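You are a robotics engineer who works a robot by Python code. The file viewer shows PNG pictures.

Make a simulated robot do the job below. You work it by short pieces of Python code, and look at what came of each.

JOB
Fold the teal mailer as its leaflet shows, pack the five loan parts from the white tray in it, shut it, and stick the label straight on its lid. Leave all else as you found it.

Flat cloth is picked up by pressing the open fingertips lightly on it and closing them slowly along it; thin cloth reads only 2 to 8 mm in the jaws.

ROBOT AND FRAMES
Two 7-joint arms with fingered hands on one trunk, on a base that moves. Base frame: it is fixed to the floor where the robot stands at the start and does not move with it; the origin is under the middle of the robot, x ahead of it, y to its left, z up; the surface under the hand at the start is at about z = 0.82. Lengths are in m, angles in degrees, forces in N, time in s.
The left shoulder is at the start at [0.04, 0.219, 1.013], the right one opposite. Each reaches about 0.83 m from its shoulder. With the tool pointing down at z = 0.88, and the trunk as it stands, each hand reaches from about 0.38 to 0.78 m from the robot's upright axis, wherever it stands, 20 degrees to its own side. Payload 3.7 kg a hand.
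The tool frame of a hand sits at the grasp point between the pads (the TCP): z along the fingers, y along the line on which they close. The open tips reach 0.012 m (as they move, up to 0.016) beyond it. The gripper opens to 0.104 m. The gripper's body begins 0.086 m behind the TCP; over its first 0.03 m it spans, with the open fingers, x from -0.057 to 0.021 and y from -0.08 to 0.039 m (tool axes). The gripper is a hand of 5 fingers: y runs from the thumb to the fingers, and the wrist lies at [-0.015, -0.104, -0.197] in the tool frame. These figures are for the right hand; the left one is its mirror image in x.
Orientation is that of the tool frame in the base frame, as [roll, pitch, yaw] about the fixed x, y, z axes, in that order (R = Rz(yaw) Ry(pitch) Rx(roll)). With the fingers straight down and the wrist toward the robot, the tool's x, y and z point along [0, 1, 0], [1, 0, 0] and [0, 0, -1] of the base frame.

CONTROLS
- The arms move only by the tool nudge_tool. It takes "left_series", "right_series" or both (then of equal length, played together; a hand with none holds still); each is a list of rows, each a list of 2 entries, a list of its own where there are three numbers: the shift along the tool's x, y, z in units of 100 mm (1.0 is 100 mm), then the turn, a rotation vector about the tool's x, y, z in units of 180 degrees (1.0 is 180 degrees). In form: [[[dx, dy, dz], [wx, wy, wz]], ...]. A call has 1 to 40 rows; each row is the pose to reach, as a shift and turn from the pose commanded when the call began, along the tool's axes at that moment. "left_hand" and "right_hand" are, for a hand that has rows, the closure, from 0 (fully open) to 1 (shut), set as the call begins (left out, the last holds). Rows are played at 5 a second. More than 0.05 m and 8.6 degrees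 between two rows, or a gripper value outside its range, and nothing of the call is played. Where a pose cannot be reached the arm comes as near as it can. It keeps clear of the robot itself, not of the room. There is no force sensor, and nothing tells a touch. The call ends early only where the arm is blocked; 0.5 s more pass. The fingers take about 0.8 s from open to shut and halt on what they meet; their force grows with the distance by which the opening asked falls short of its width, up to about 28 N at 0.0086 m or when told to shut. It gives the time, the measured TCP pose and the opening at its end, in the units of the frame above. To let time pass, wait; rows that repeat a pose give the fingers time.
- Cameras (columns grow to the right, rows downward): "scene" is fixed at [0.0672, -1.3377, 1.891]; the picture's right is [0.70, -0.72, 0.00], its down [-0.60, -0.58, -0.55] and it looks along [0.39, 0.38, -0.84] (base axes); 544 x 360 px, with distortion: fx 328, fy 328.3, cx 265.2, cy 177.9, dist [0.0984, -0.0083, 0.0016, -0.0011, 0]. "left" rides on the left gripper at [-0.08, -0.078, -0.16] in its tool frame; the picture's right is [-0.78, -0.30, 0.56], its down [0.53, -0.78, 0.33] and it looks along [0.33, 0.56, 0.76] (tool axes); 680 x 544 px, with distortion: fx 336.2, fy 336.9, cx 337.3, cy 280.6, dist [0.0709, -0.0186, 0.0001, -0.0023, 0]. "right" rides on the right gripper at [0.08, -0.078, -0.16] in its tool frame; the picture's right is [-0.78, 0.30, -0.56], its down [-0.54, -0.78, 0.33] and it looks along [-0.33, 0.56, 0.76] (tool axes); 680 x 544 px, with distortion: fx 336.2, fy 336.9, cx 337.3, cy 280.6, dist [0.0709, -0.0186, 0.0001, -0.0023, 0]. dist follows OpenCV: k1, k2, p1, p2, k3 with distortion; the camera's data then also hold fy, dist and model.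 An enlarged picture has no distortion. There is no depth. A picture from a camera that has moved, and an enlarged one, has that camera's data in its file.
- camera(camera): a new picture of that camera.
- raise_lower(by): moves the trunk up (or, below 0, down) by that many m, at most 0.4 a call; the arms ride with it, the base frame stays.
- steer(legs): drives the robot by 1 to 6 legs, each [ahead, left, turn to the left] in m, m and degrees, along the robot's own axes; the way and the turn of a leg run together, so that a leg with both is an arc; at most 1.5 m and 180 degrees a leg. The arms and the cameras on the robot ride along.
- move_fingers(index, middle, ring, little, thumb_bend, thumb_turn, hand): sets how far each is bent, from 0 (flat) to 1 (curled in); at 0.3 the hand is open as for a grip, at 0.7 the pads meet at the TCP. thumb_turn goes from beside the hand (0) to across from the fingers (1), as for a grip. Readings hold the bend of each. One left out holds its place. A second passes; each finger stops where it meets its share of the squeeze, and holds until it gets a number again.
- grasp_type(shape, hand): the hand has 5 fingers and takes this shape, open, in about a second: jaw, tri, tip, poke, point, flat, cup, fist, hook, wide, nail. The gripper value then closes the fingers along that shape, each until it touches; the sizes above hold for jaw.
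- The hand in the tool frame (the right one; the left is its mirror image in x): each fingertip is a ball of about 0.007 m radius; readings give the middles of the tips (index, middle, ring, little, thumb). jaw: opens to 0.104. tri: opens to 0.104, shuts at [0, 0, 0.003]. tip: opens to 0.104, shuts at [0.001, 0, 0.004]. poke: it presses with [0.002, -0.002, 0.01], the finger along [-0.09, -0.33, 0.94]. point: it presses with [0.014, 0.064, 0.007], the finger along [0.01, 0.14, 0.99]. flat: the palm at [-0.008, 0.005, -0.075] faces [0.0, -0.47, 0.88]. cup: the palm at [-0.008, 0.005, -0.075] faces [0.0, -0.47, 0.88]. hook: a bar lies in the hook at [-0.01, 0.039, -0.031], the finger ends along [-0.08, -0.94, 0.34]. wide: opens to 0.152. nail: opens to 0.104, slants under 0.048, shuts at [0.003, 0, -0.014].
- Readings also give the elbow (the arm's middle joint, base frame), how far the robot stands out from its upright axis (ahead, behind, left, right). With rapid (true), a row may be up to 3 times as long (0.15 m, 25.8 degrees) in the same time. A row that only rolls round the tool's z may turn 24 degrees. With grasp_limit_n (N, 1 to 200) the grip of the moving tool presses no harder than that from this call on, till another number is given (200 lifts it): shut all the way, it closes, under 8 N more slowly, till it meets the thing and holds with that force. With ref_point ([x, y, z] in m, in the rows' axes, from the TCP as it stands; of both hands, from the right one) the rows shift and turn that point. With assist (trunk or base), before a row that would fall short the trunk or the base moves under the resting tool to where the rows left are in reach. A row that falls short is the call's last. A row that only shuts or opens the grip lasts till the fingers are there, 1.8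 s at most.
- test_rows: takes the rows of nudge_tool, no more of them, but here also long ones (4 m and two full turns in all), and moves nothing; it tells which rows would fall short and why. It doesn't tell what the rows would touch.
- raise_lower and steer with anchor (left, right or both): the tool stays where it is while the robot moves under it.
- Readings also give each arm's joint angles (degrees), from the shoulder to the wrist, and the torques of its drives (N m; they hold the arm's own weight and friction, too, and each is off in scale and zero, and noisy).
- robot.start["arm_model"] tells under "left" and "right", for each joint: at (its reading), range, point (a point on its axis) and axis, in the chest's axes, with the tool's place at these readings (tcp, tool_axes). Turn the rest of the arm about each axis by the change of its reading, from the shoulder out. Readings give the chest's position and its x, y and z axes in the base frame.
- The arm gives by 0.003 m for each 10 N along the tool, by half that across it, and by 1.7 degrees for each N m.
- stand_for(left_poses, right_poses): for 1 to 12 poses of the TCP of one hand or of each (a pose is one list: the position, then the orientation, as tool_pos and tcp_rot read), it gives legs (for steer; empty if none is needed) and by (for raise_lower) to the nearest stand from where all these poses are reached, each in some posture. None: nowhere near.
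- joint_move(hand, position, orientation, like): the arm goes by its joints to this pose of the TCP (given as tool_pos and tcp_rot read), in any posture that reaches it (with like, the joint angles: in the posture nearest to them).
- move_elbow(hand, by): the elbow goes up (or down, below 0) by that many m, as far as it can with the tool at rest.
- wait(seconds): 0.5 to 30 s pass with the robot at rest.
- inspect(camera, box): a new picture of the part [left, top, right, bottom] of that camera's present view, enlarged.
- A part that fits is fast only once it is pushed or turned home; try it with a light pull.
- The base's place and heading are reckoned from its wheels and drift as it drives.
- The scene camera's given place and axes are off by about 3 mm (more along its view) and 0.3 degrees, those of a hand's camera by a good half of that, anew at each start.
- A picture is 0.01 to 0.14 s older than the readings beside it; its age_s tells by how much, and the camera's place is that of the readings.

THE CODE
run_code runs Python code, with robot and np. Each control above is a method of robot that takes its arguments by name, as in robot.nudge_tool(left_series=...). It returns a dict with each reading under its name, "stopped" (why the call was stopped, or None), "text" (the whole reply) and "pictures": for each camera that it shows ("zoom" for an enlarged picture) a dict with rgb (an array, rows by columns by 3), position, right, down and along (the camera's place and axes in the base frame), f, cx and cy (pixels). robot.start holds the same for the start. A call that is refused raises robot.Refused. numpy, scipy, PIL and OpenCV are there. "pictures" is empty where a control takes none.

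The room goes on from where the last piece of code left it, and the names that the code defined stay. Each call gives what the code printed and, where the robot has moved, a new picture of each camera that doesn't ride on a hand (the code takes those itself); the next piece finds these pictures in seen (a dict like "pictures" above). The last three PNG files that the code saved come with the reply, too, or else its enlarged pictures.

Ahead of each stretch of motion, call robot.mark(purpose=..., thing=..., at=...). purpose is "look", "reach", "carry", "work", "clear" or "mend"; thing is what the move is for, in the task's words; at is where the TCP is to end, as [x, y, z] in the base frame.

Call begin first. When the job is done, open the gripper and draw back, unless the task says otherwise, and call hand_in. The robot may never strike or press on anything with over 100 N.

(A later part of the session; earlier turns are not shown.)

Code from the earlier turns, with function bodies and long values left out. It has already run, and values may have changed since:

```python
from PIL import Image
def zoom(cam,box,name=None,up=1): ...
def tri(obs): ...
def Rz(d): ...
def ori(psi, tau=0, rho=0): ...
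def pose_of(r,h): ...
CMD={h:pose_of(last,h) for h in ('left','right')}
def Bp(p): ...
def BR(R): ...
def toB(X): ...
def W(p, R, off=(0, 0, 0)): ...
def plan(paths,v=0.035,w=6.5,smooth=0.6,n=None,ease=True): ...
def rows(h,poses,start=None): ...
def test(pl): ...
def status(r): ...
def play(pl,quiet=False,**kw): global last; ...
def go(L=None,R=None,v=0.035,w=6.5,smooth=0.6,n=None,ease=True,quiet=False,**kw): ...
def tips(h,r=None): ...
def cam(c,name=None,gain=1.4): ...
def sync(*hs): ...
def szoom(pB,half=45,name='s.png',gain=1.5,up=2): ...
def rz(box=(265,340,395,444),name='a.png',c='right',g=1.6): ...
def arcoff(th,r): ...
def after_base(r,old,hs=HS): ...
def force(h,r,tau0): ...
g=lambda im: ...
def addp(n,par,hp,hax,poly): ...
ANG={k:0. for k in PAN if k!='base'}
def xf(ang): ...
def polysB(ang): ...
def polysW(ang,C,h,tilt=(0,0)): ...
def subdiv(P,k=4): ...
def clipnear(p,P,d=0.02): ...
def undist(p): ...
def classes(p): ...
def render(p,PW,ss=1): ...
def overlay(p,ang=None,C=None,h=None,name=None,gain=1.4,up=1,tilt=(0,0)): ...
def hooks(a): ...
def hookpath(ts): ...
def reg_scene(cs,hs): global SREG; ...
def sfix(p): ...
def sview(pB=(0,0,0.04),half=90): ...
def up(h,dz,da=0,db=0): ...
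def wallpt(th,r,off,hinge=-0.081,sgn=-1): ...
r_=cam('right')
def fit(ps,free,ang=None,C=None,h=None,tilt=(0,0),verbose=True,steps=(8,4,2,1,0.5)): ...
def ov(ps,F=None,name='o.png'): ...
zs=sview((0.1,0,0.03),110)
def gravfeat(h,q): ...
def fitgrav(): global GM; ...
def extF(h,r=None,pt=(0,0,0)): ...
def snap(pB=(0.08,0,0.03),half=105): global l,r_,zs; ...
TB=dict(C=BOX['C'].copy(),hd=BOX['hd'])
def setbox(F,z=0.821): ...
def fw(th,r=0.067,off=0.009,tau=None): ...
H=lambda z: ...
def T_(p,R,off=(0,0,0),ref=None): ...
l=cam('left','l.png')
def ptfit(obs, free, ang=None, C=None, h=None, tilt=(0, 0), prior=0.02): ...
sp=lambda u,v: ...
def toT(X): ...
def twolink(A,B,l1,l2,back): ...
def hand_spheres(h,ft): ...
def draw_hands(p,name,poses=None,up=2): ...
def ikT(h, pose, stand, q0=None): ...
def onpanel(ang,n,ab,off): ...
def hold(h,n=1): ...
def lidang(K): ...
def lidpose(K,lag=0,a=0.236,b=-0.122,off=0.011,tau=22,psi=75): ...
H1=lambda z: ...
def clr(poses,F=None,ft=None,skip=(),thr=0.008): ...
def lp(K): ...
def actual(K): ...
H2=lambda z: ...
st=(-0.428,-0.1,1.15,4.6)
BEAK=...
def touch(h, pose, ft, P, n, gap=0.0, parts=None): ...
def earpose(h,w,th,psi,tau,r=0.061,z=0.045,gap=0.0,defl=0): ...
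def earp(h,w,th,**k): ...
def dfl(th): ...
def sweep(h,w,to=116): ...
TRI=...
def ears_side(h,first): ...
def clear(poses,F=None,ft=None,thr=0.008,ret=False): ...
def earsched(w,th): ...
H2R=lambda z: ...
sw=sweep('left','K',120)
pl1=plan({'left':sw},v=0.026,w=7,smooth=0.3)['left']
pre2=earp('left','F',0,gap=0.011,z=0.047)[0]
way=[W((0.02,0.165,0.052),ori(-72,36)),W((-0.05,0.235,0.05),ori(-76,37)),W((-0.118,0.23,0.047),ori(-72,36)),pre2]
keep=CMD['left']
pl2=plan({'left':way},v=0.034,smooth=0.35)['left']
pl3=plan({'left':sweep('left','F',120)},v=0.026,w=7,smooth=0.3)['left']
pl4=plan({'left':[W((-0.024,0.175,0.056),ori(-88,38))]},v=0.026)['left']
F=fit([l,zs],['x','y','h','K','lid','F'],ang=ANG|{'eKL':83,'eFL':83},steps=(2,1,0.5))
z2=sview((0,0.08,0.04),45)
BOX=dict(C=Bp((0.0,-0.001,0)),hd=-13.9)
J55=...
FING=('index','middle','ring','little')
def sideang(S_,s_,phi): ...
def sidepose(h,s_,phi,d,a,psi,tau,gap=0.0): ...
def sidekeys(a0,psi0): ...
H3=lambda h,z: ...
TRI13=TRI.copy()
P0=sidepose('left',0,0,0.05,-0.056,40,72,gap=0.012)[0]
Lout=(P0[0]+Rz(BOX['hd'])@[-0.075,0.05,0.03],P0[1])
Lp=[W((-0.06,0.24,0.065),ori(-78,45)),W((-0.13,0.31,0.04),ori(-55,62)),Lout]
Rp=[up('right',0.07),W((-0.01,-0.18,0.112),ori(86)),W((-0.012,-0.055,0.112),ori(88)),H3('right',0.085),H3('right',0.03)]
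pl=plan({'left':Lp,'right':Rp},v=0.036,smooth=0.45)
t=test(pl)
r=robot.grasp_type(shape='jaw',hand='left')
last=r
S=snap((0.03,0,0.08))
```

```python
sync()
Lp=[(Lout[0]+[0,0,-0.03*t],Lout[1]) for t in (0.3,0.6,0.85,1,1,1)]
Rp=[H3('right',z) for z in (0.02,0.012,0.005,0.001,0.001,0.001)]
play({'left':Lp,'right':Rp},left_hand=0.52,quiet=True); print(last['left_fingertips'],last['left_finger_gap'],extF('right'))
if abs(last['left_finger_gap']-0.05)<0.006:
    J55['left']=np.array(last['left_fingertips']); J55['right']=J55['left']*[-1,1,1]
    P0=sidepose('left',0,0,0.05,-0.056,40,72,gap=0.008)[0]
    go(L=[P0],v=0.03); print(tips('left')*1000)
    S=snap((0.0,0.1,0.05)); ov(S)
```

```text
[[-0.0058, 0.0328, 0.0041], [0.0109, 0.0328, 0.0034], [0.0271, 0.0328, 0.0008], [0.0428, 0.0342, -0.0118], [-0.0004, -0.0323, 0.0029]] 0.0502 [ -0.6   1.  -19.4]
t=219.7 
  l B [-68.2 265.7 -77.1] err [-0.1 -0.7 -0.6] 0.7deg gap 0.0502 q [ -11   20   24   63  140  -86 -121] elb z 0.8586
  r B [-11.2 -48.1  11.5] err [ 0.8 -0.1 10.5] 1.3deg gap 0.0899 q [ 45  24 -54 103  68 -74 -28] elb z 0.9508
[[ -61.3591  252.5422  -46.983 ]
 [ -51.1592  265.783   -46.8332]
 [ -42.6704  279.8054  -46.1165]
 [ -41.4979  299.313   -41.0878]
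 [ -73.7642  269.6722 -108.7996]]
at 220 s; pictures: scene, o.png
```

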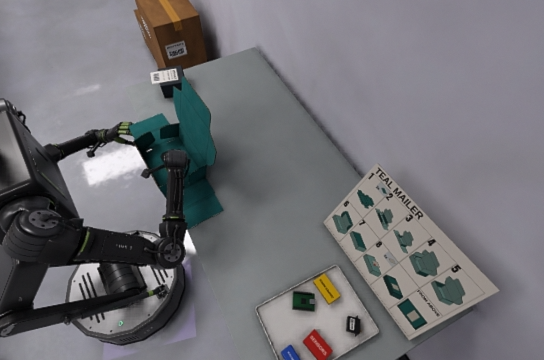

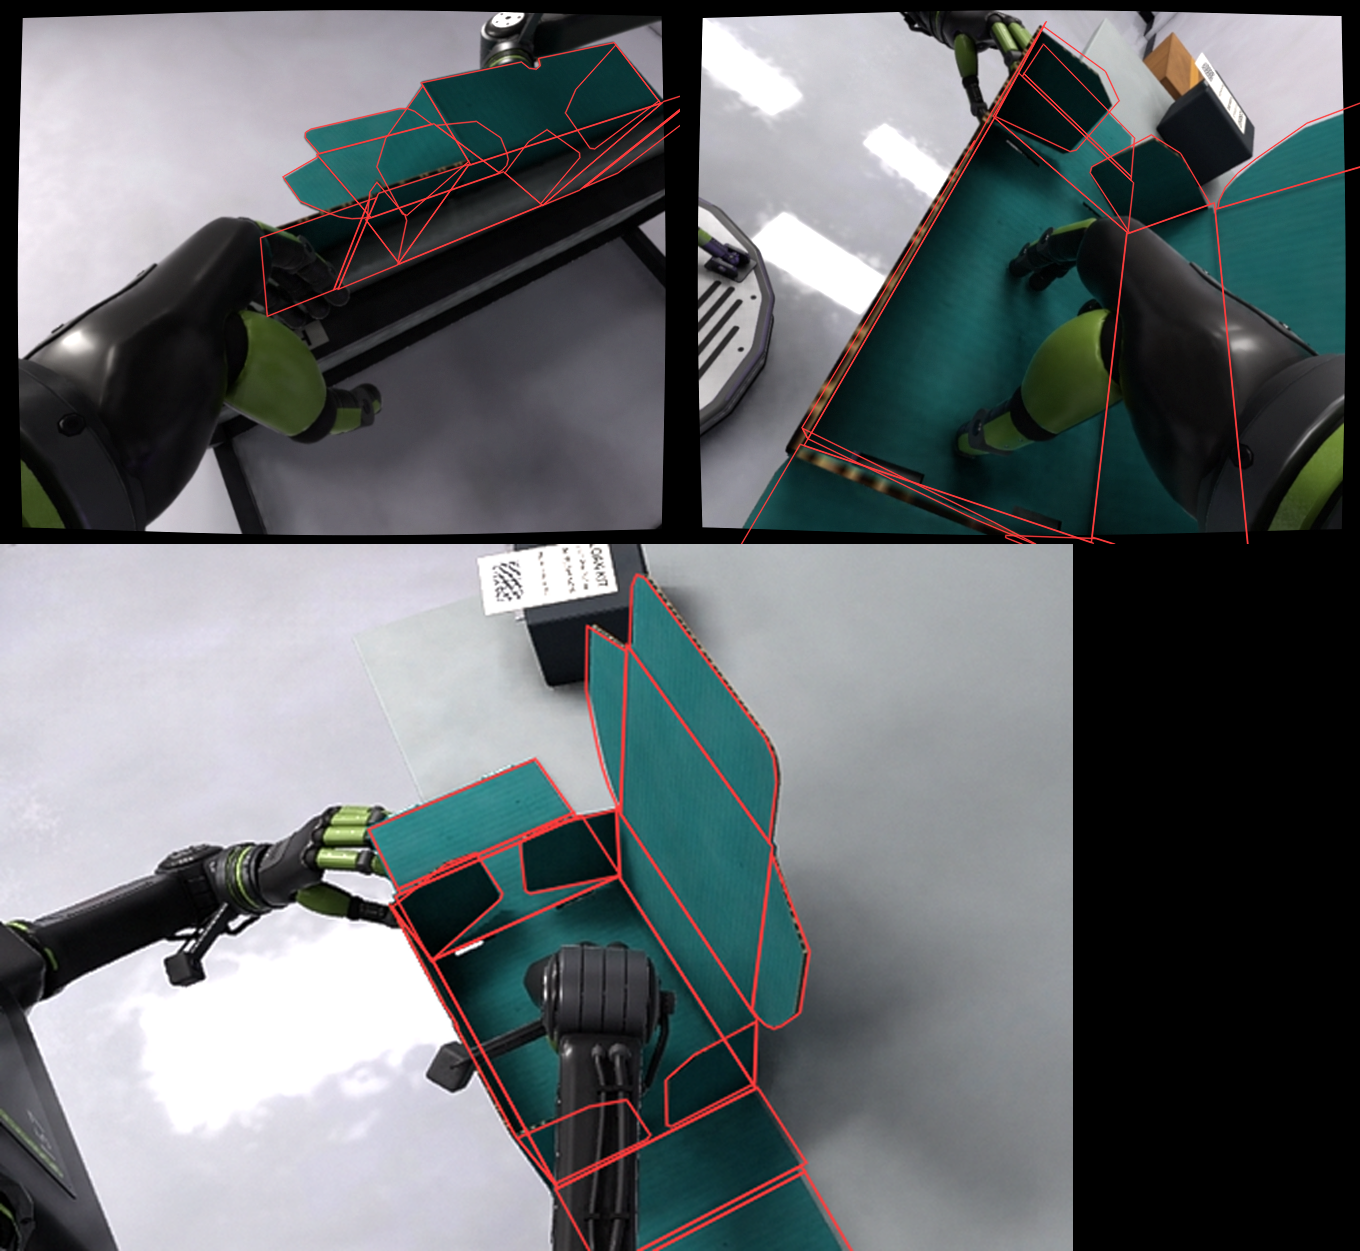

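```python
KEYS=sidekeys(-0.056,40)
wp=[sidepose('left',*k)[0] for k in KEYS[:8]]
pl=plan({'left':wp},v=0.026,w=7,smooth=0.35); t=test(pl); print(len(pl['left']),t[:100]); assert t.startswith('every')
robot.mark(purpose='work',thing='left side wall of the mailer',at=list(wp[-1][0]))
play(pl); print(tips('left')*1000,extF('left'))
S=snap((0.0,0.1,0.07),70)
F=fit(S,['sL','rL+iL'],ang=sideang('L',88,30),steps=(2,1,0.5)); ov(S,F)
```

```text
14 every row is in reach
left fingertips at the last pose, as now bent (base frame): [[0.373, -0.432, 0
t=223.0 
  l B [-11.9 132.7 118.2] err [0.6 2.7 0.6] 0.5deg gap 0.0501 q [ 26  45 -14  95 120 -84 -68] elb z 0.9546
  r B [-11.4 -48.3  12.2] err [ 0.6 -0.3 11.2] 1.7deg gap 0.0868 q [ 44  24 -54 103  68 -74 -28] elb z 0.9492
[[-17.9076 104.6925 134.2985]
 [ -1.0093 104.3378 135.015 ]
 [ 15.1806 105.9126 137.1616]
 [ 30.8311 112.3093 148.1777]
 [-12.2673 156.9467  96.6548]] [ 2.5 -1.9 -4.2]
fit loss 4688/191826 C in B [0. 0. 0.] hd -13.90 tilt [0 0] {'sL': 91.0, 'rL+iL': 13.6}
at 223 s; pictures: scene, o.png
```

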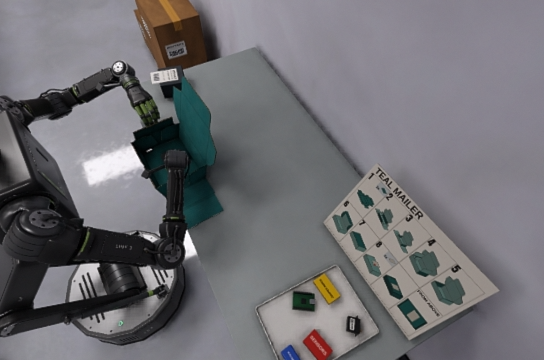

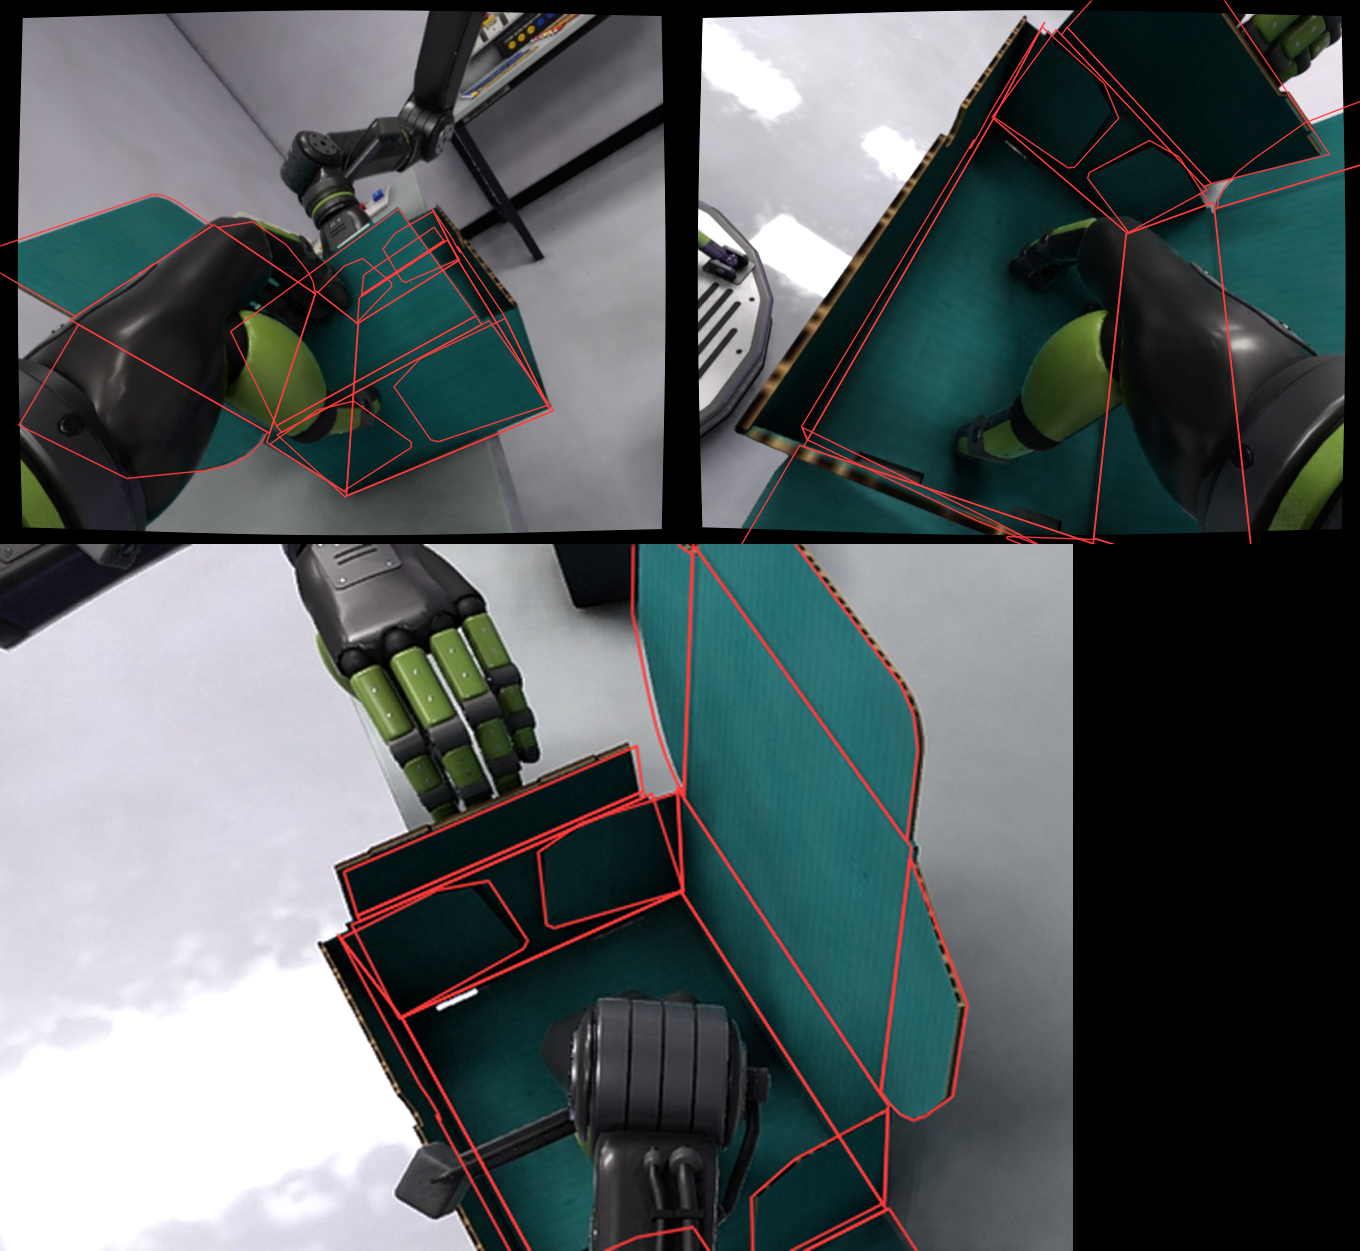

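```python
ks=[(90,48,0.05,-0.01,90,27),(90,62,0.047,-0.01,90,23),(90,76,0.042,-0.01,90,23),(90,90,0.042,-0.01,90,23),(90,100,0.045,-0.01,90,20)]
wp=[]
for k in ks:
    ps,an=sidepose('left',*k); wp.append(ps); tp=toB(ps[0]+J55['left']@ps[1].T)
    print(k[:2],np.round(tp[0]*1000),np.round(tp[4]*1000),clr({'left':ps,'right':pose_of(last,'right')},(an,BOX['C'],BOX['hd'],(0,0)),None,('r.index/base','r.middle/base','r.thumb/base','r.index/table','r.middle/table','r.thumb/table')))
pl=plan({'left':wp},v=0.016,w=6,smooth=0.3); t=test(pl); print(len(pl['left']),t[:100]); assert t.startswith('every')
robot.mark(purpose='work',thing='left inner wall of the mailer',at=list(wp[-1][0]))
play(pl); print(tips('left')*1000,extF('left'))
S=snap((0.0,0.1,0.07),55)
ov(S,(sideang('L',90,100),BOX['C'],BOX['hd'],(0,0)))
```

```text
(90, 48) [-18.  89. 124.] [-13. 148.  96.] l.index/iL:1 l.middle/iL:1 l.ring/iL:3
(90, 62) [-18.  82. 113.] [-13. 143.  89.] l.index/iL:0 l.middle/iL:1 l.ring/iL:3
(90, 76) [-18.  80. 101.] [-13. 141.  77.] l.thumb/sL:7 l.thumb/rL:8 l.index/iL:0 l.middle/iL:1 l.ring/iL:3
(90, 90) [-18.  77.  90.] [-13. 137.  65.] l.thumb/eFL:6 l.thumb/sL:3 l.index/iL:0 l.middle/iL:1 l.ring/iL:3
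(90, 100) [-18.  73.  81.] [-13. 134.  59.] l.thumb/eFL:3 l.thumb/sL:1 l.index/iL:0 l.middle/iL:1 l.ring/iL:3
6 every row is in reach
left fingertips at the last pose, as now bent (base frame): [[0.366, -0.459, 0
t=224.8 
  l B [-11.7 107.1  83. ] err [0.8 2.2 9.8] 1.4deg gap 0.0501 q [ 30  45 -23 101 105 -81 -60] elb z 0.965
  r B [-11.3 -48.   12.6] err [ 0.7 -0.  11.6] 1.3deg gap 0.0897 q [ 45  24 -54 103  68 -74 -28] elb z 0.9478
[[-17.9235  76.5169  90.6719]
 [ -0.8286  79.8932  91.2519]
 [ 15.2387  76.2454  94.4525]
 [ 30.8096  79.518  106.8641]
 [-11.9916 136.1357  68.5617]] [  1.2  -8.  -20.9]
at 225 s; pictures: scene, o.png
```

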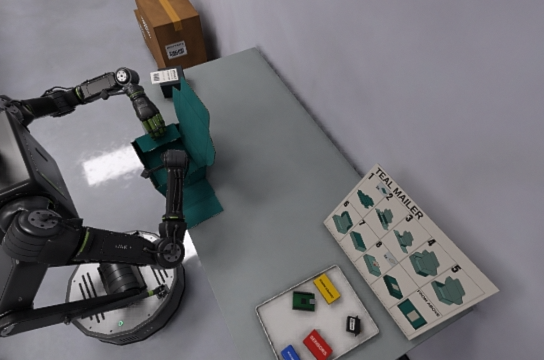

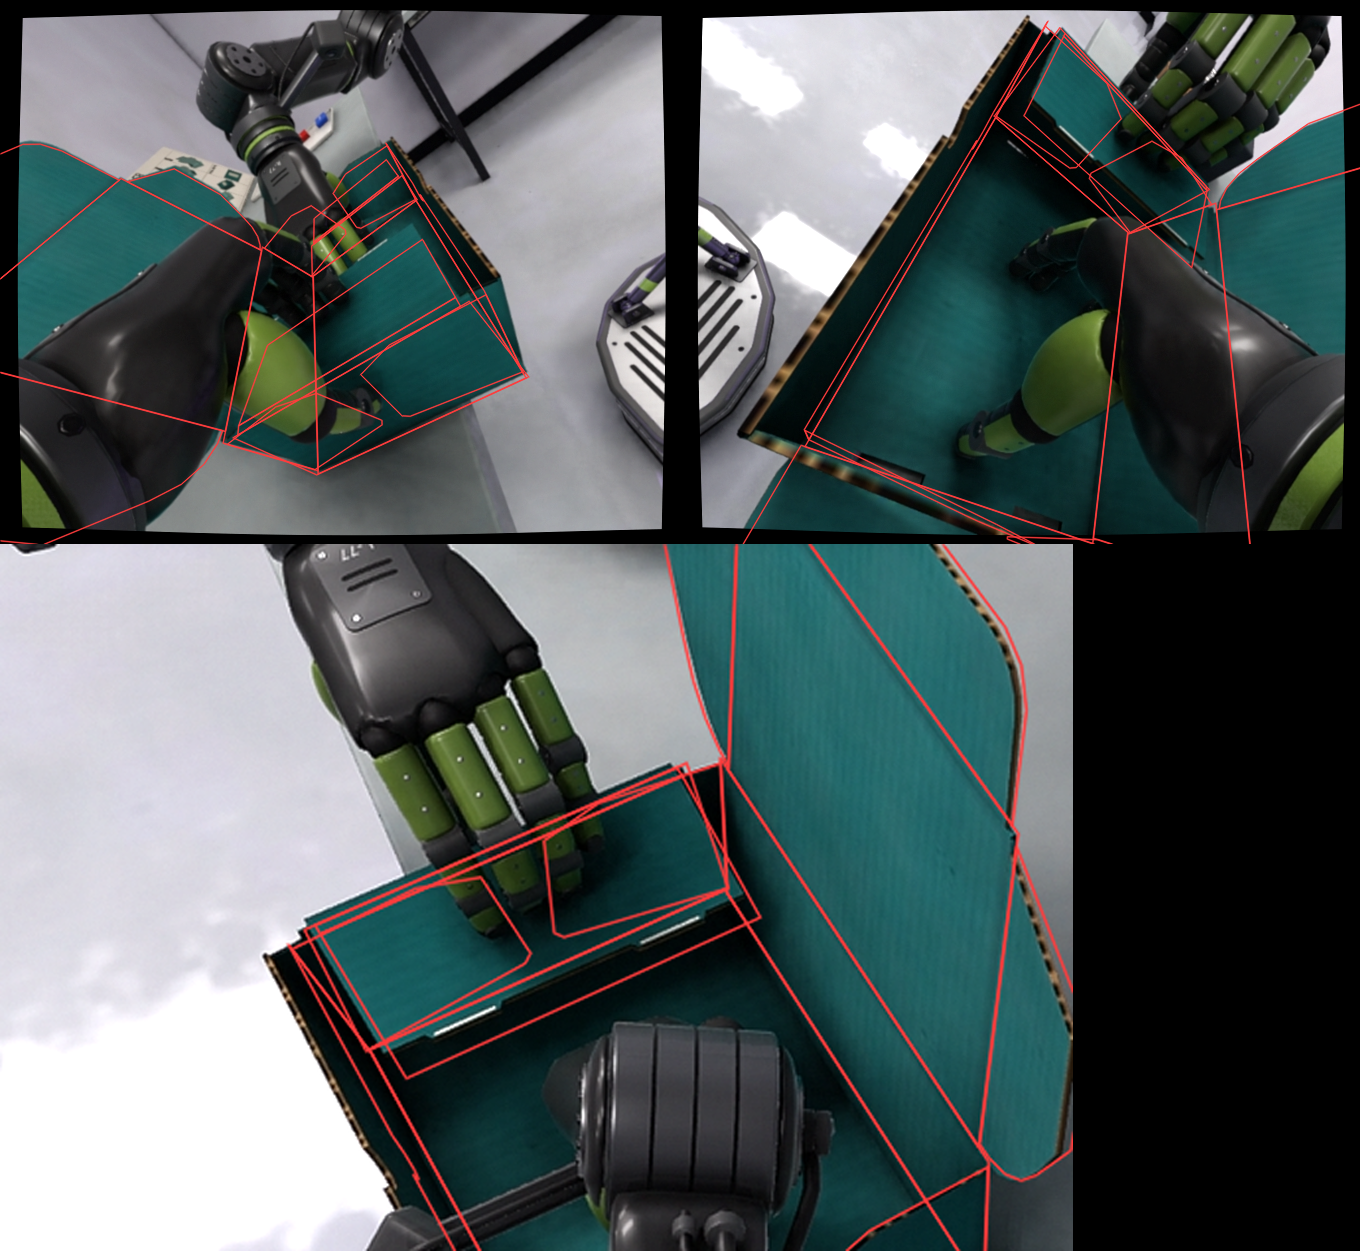

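```python
print(last['left_fingertips'],last['left_bend'],last['left_joint torques'])
za=zoom('left',[400,230,570,400]); zb=zoom('right',[300,0,560,240]); zc=sview((-0.05,0.11,0.07),24)
def g(p,gain=2.2): return np.clip(255*(p['rgb']/255*gain)**0.8,0,255).astype('uint8')
Image.fromarray(g(za)).resize((1000,1000),Image.LANCZOS).save('a.png'); im=Image.fromarray(g(zb,2.6)); im.resize((im.width*2,im.height*2),Image.LANCZOS).save('b.png'); im=Image.fromarray(g(zc)); im.resize((im.width*2,im.height*2),Image.LANCZOS).save('c.png')
```

```text
[[-0.0061, 0.0313, 0.0039], [0.011, 0.0283, 0.0023], [0.0271, 0.0328, 0.0008], [0.0428, 0.0342, -0.0118], [-0.0004, -0.0323, 0.0029]] [0.51, 0.54, 0.5, 0.51, 0.51, 1.0] [9.68, 4.33, -0.08, 0.67, -1.0, 0.06, 0.0]
at 225 s; pictures: a.png, b.png, c.png
```

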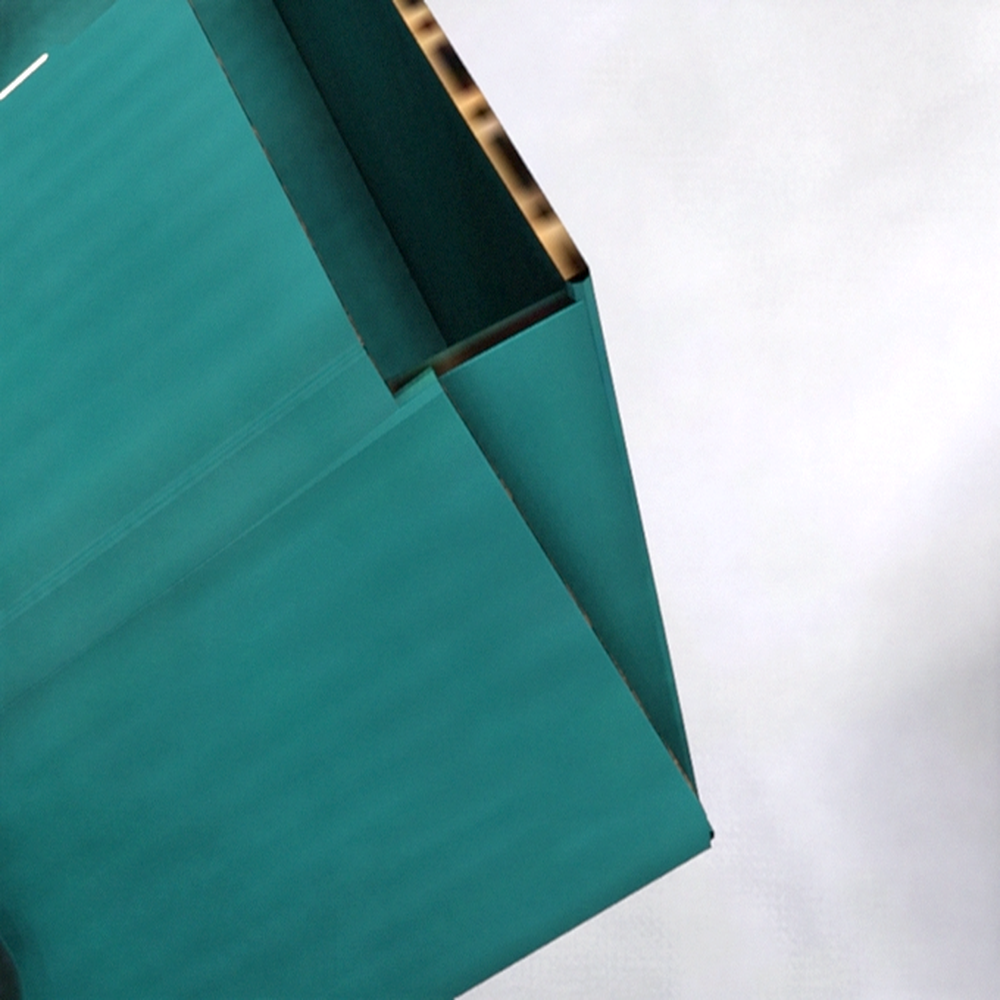

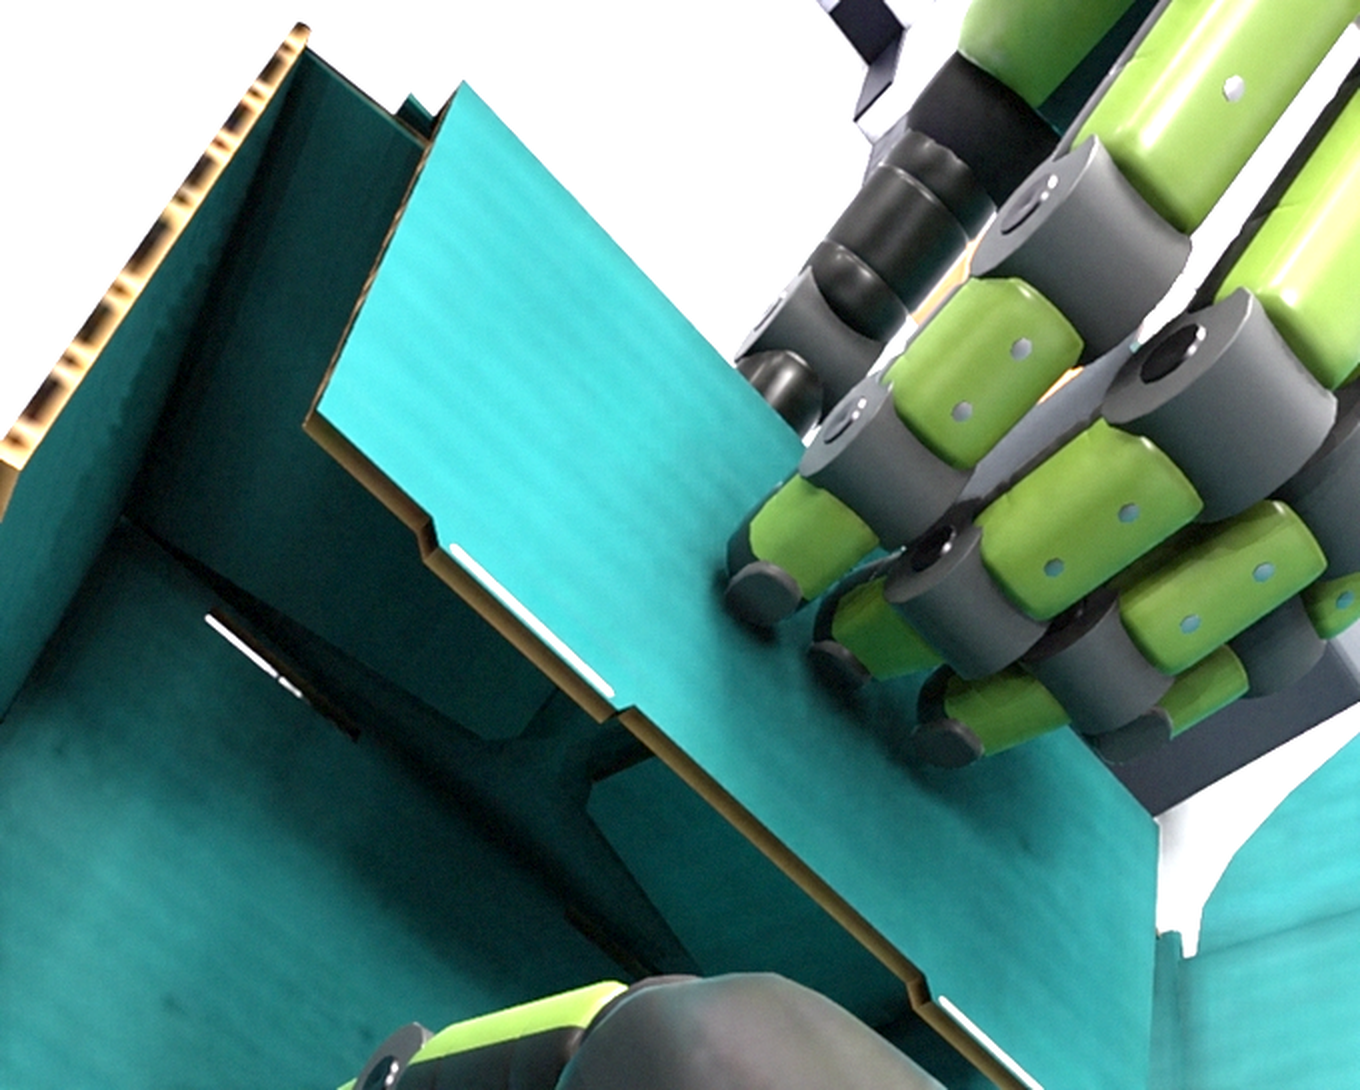

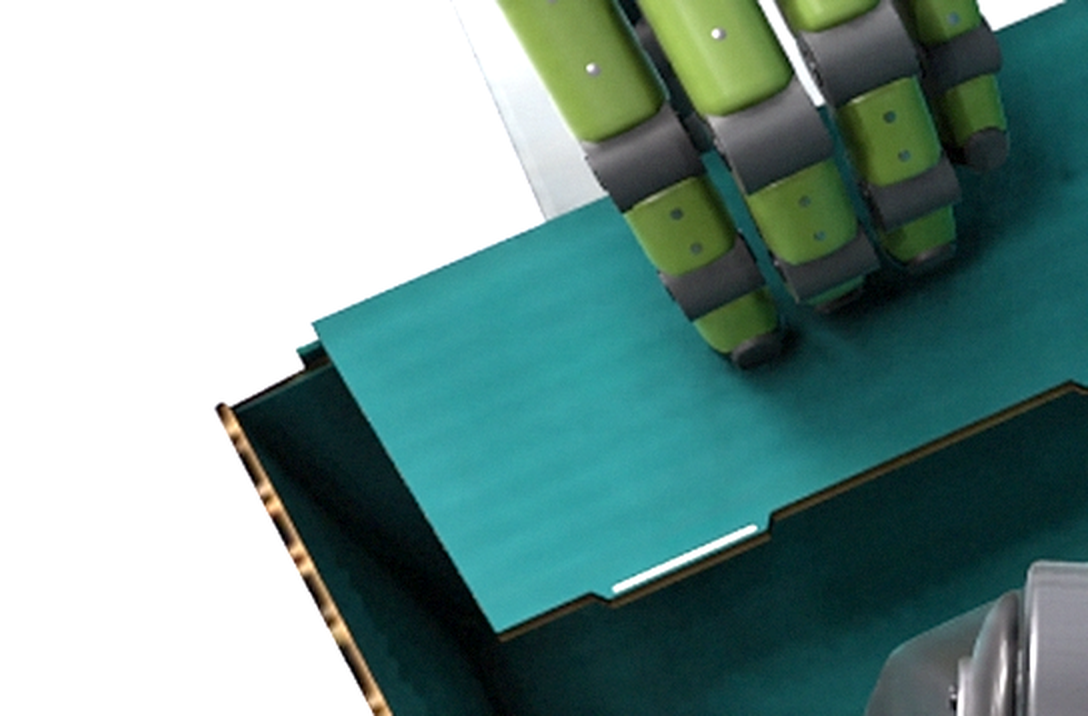

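```python
import inspect as _i
status(last); print(np.round(tips('left')*1000)); print(extF('left'),extF('right'))
pl_=cam('left','l.png'); pr_=cam('right','r.png')
zs=sview((0,0.08,0.05),60) if False else None
```

```text
t=224.8 
  l B [-11.7 107.1  83. ] err [0.8 2.2 9.8] 1.4deg gap 0.0501 q [ 30  45 -23 101 105 -81 -60] elb z 0.965
  r B [-11.3 -48.   12.6] err [ 0.7 -0.  11.6] 1.3deg gap 0.0897 q [ 45  24 -54 103  68 -74 -28] elb z 0.9478
[[-18.  77.  91.]
 [ -1.  80.  91.]
 [ 15.  76.  94.]
 [ 31.  80. 107.]
 [-12. 136.  69.]]
[  1.2  -8.  -20.9] [ -1.    2.4 -20. ]
at 225 s; pictures: l.png, r.png
```

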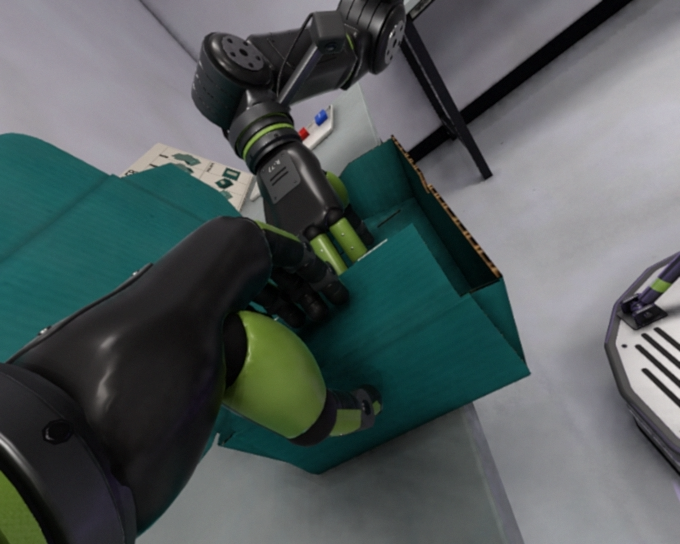

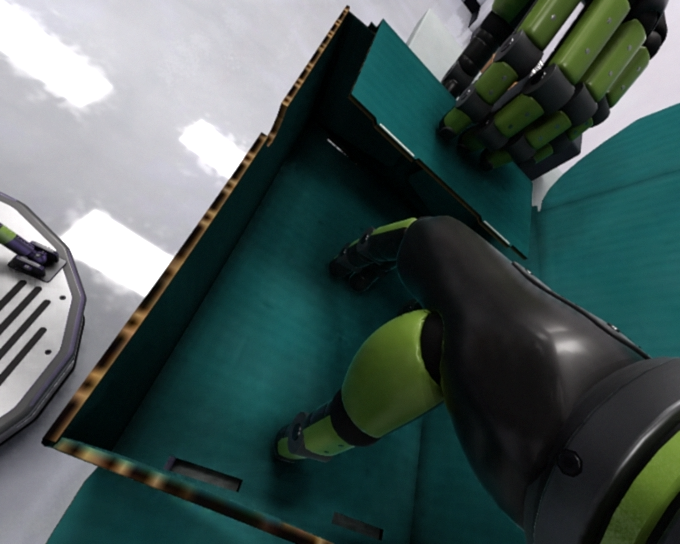

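```python
z1=zoom('right',[300,0,450,130],'z1.png')
z2=zoom('right',[440,130,590,290],'z2.png')
z3=zoom('left',[400,210,550,390],'z3.png')
print(z1['rgb'].shape)
```

```text
(545, 680, 3)
at 225 s; pictures: z1.png, z2.png, z3.png
```

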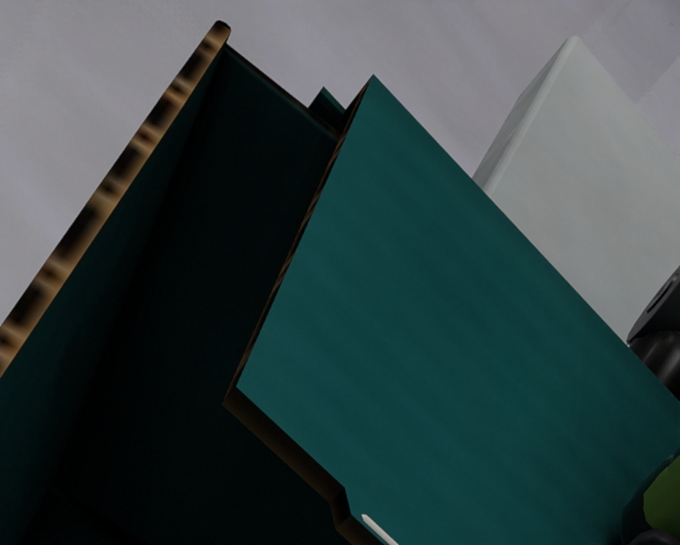

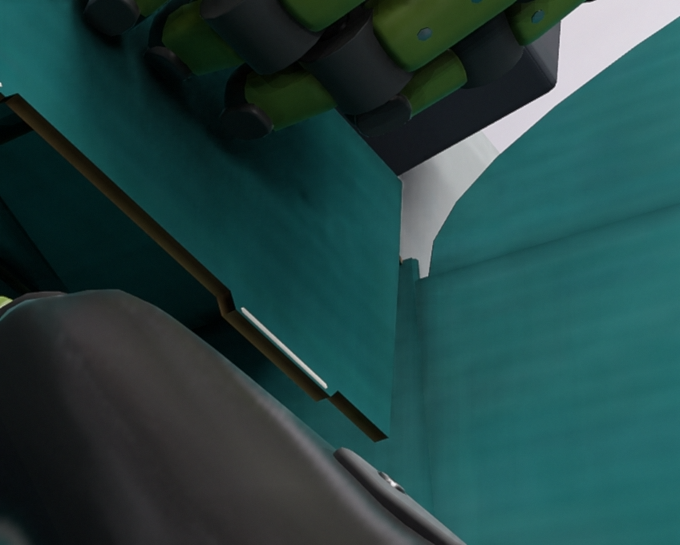

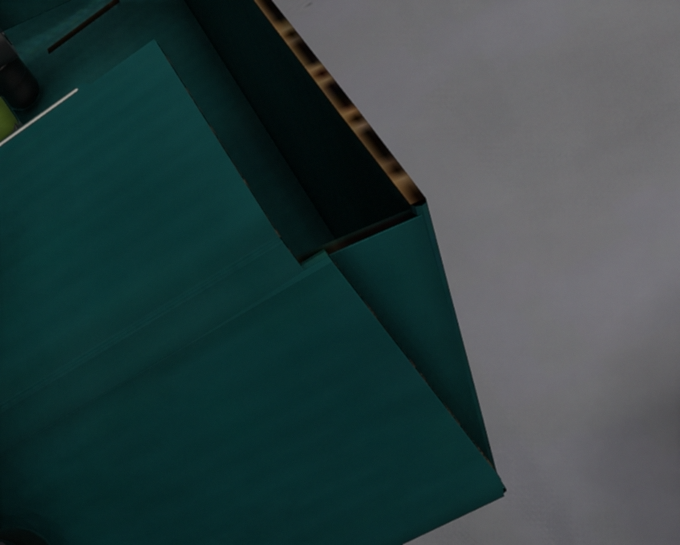

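```python
prs={'free corner':((237,387),(155,40)),'i crease':((373,75),(280,243)),'i crease alt':((373,75),(300,265)),'wall top':((323,88),(326,251)),'F top':((222,22),(420,203))}
for k,(a,b) in prs.items():
    o=tri([(z1,a),(z3,b)]) if tri.__code__.co_argcount==1 else tri(z1,a,z3,b)
    print(k,o)
    try: print(np.round(toB(o[0])*1000,1))
    except Exception as e: print(np.round(toB(o)*1000,1))
for z,n in((z1,'z1.png'),(z3,'z3.png')):
    Image.fromarray(np.clip((np.asarray(z['rgb'])/255.)**0.5*255,0,255).astype('uint8')).save(n)
```

```text
free corner (array([ 0.3009, -0.4784,  0.9006]), [0.0011705292742604891, 0.0011705292742604924])
[-77.5  40.3  79.6]
i crease (array([ 0.3164, -0.403 ,  0.9048]), [0.0013079756662163964, 0.0013079756662162957])
[-80.5 117.3  83.8]
i crease alt (array([ 0.3173, -0.3985,  0.9031]), [0.0007545423058833774, 0.0007545423058833467])
[-80.7 121.8  82.1]
wall top (array([ 0.3122, -0.4014,  0.8988]), [0.001005203491011226, 0.0010052034910111782])
[-85.  117.8  77.8]
F top (array([ 0.2968, -0.3994,  0.8958]), [0.0010633307432827725, 0.001063330743282911])
[-100.4  116.1   74.8]
at 225 s; pictures: z1.png, z3.png
```

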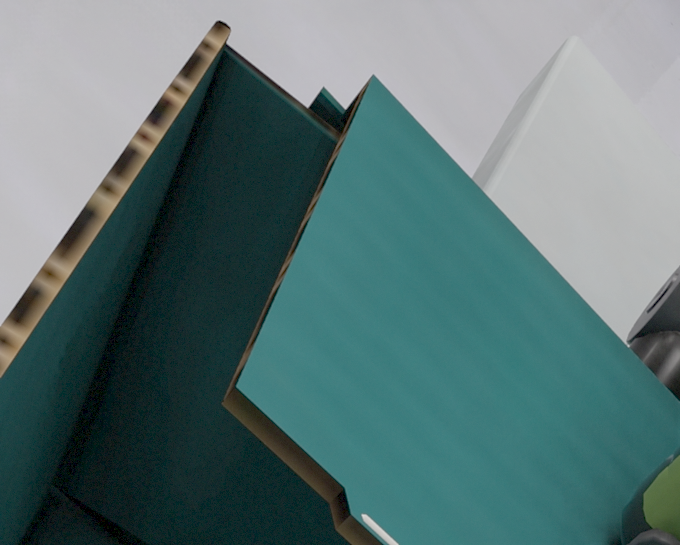

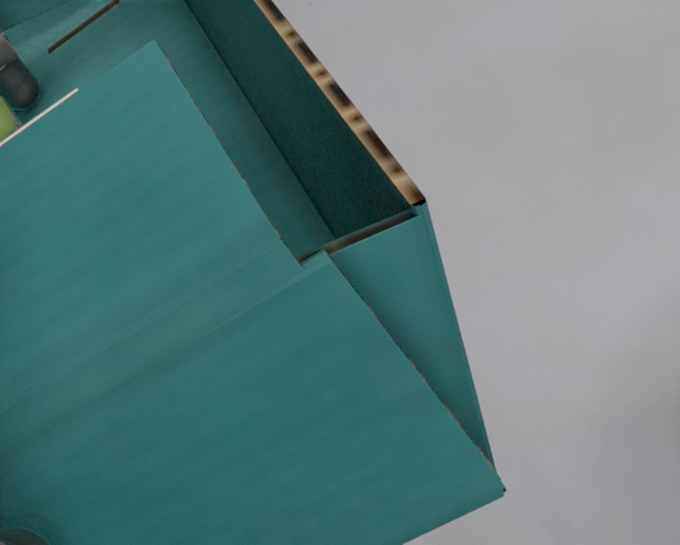

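```python
ANG.update(F=77,K=79,sL=90,rL=15,iL=77,eFL=90,eKL=90)
print(TRI, TRI.shape if hasattr(TRI,'shape') else None); print(last['right_fingertips'])
Lw=[up('left',0.0115,-0.0005,0.002)]
Rw=[W((-0.012,-0.048,0.03),ori(88)),W((-0.014,-0.055,0.098),ori(88)),W((-0.03,-0.10,0.112),ori(88)),W((-0.04,-0.128,0.102),ori(88))]
pR=plan({'right':Rw},v=0.03); N=len(pR['right']); print(N)
pL=plan({'left':Lw},n=2,ease=False)
pl={'left':pL['left']+[pL['left'][-1]]*N,'right':hold('right',2)+pR['right']}
print(test(pl)[:200])
```

```text
[[ 0.0077  0.0592  0.003 ]
 [-0.0085  0.06    0.0042]
 [-0.026  -0.0075 -0.0502]
 [-0.0367 -0.009  -0.0567]
 [ 0.0004 -0.059   0.0024]] (5, 3)
[[0.0088, 0.0517, 0.0039], [-0.0085, 0.0518, 0.0039], [-0.0245, -0.0067, -0.0549], [-0.037, -0.0079, -0.0618], [0.0, -0.0528, 0.0027]]
7
every row is in reach
left fingertips at the last pose, as now bent (base frame): [[0.366, -0.457, 0.914], [0.384, -0.458, 0.915], [0.398, -0.465, 0.917], [0.413, -0.466, 0.93], [0.387, -0.399, 0.892]
at 225 s; pictures: scene
```

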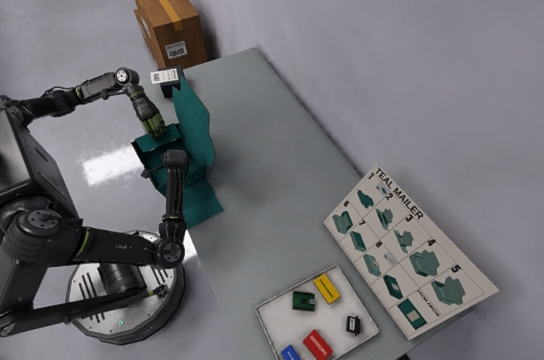

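```python
for p in pl['right'][2:]: print(clr({'right':p},thr=0.01))
robot.mark(purpose='mend',thing='front wall of the teal mailer (its ear props the inner wall)',at=list(map(float,pl['right'][-1][0])))
r=play({h:v[:2] for h,v in pl.items()}); print(extF('left'),extF('right'))
r=play({'right':pl['right'][2:]},right_hand=0.65); print(extF('left'),extF('right'))
S=snap((0.0,-0.03,0.05),80); ov(S)
```

```text
r.index/base:4 r.middle/base:4 r.thumb/base:5 r.index/table:6 r.middle/table:6 r.thumb/table:7






t=225.7 
  l B [-13.3 107.5  87. ] err [-0.2  0.7  2.3] 0.7deg gap 0.0501 q [ 31  46 -23 102 105 -81 -59] elb z 0.9635
  r B [-11.7 -48.3  12.3] err [ 0.3 -0.3 11.3] 1.6deg gap 0.0923 q [ 45  24 -54 103  68 -74 -28] elb z 0.9466
[ 1.8 -0.9 -5.3] [  1.5   2.9 -22.3]
t=228.1 
  l B [-12.5 107.2  85.7] err [0.6 0.3 1. ] 0.7deg gap 0.0501 q [ 31  45 -23 102 105 -81 -59] elb z 0.9638
  r B [ -39.2 -130.5  101.9] err [ 0.8 -2.5 -0.1] 0.3deg gap 0.0369 q [ 48  37 -44 118  82 -84 -22] elb z 0.9889
[ 1.  -0.1 -4.5] [-0.   1.3  0.1]
at 228 s; pictures: scene, o.png
```

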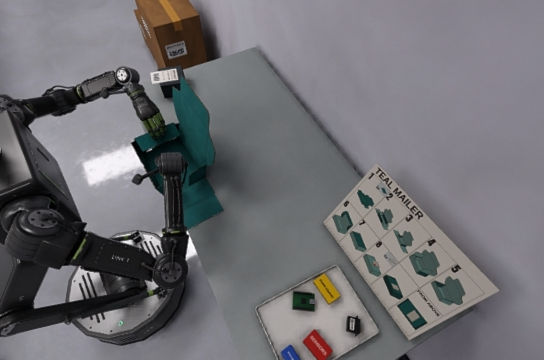

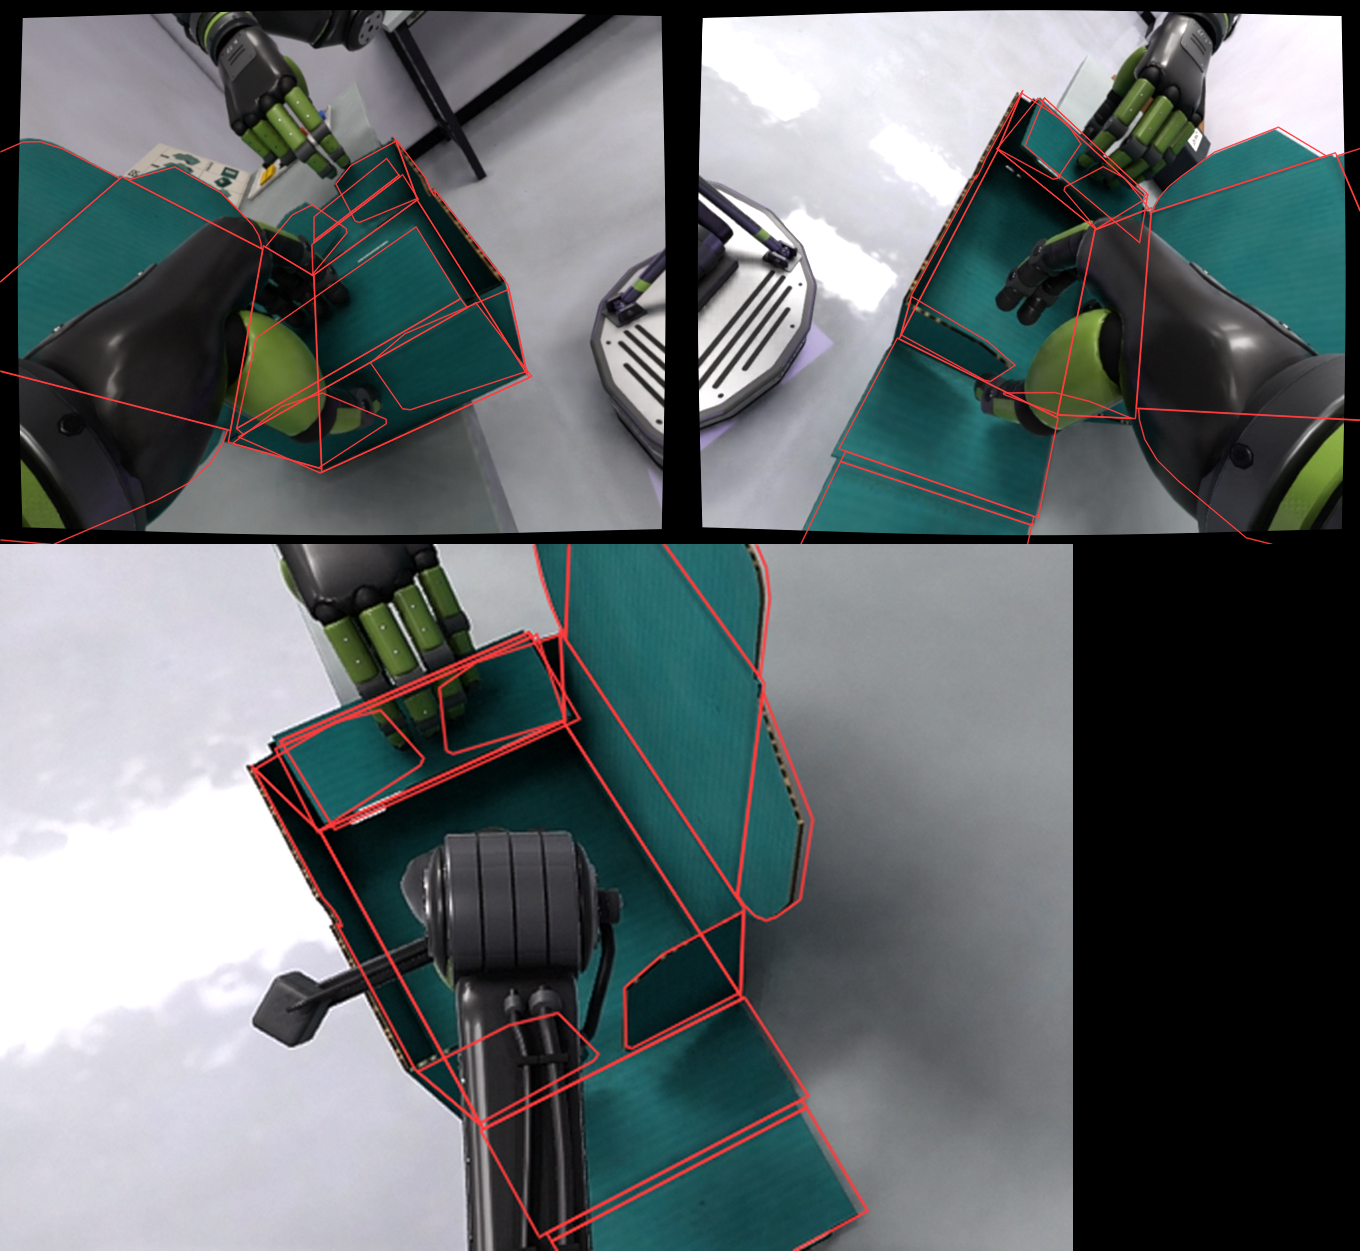

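```python
F_=fit(S,['x','y','h','F','K','lid','eFR','eKR']); 
F1=fit([S[1]],['x','y','h','F','K','lid','eFR'])
ov(S,F_)
def earpose(w,th,e,hh,u,rho):
    an=dict(ANG); an[w]=th; an['e'+w+'R']=e
    sg=-1 if w=='F' else 1
    p=onpanel(an,'e'+w+'R',(sg*(0.081+hh),-(0.122+u)),0)
    return p,an
for w,ths in (('F',(76,83,91)),('K',(79,85,91))):
    for th in ths: print(w,th,np.round(earpose(w,th,85,0.055 if w=='F' else 0.05,0.05 if w=='F' else 0.06,0)[0]*1000,1))
```

```text
fit loss 4613/190276 C in B [ 0.1 -1.3  0. ] hd -14.48 tilt [0 0] {'F': 76.9, 'K': 79.1, 'lid': -4.2, 'eFR': 85.5, 'eKR': 60.1}
fit loss 1841/83808 C in B [-2.4 -7.1  0. ] hd -13.79 tilt [0 0] {'F': 77.5, 'K': 79.0, 'lid': -4.7, 'eFR': 73.2}
F 76 [ -46.  -126.4   66.4]
F 83 [ -38.3 -126.4   61.7]
F 91 [ -30.2 -126.4   55.1]
K 79 [  31.9 -127.2   61.5]
K 85 [  25.8 -127.2   56. ]
K 91 [  20.4 -127.2   49.9]
at 228 s; pictures: o.png
```

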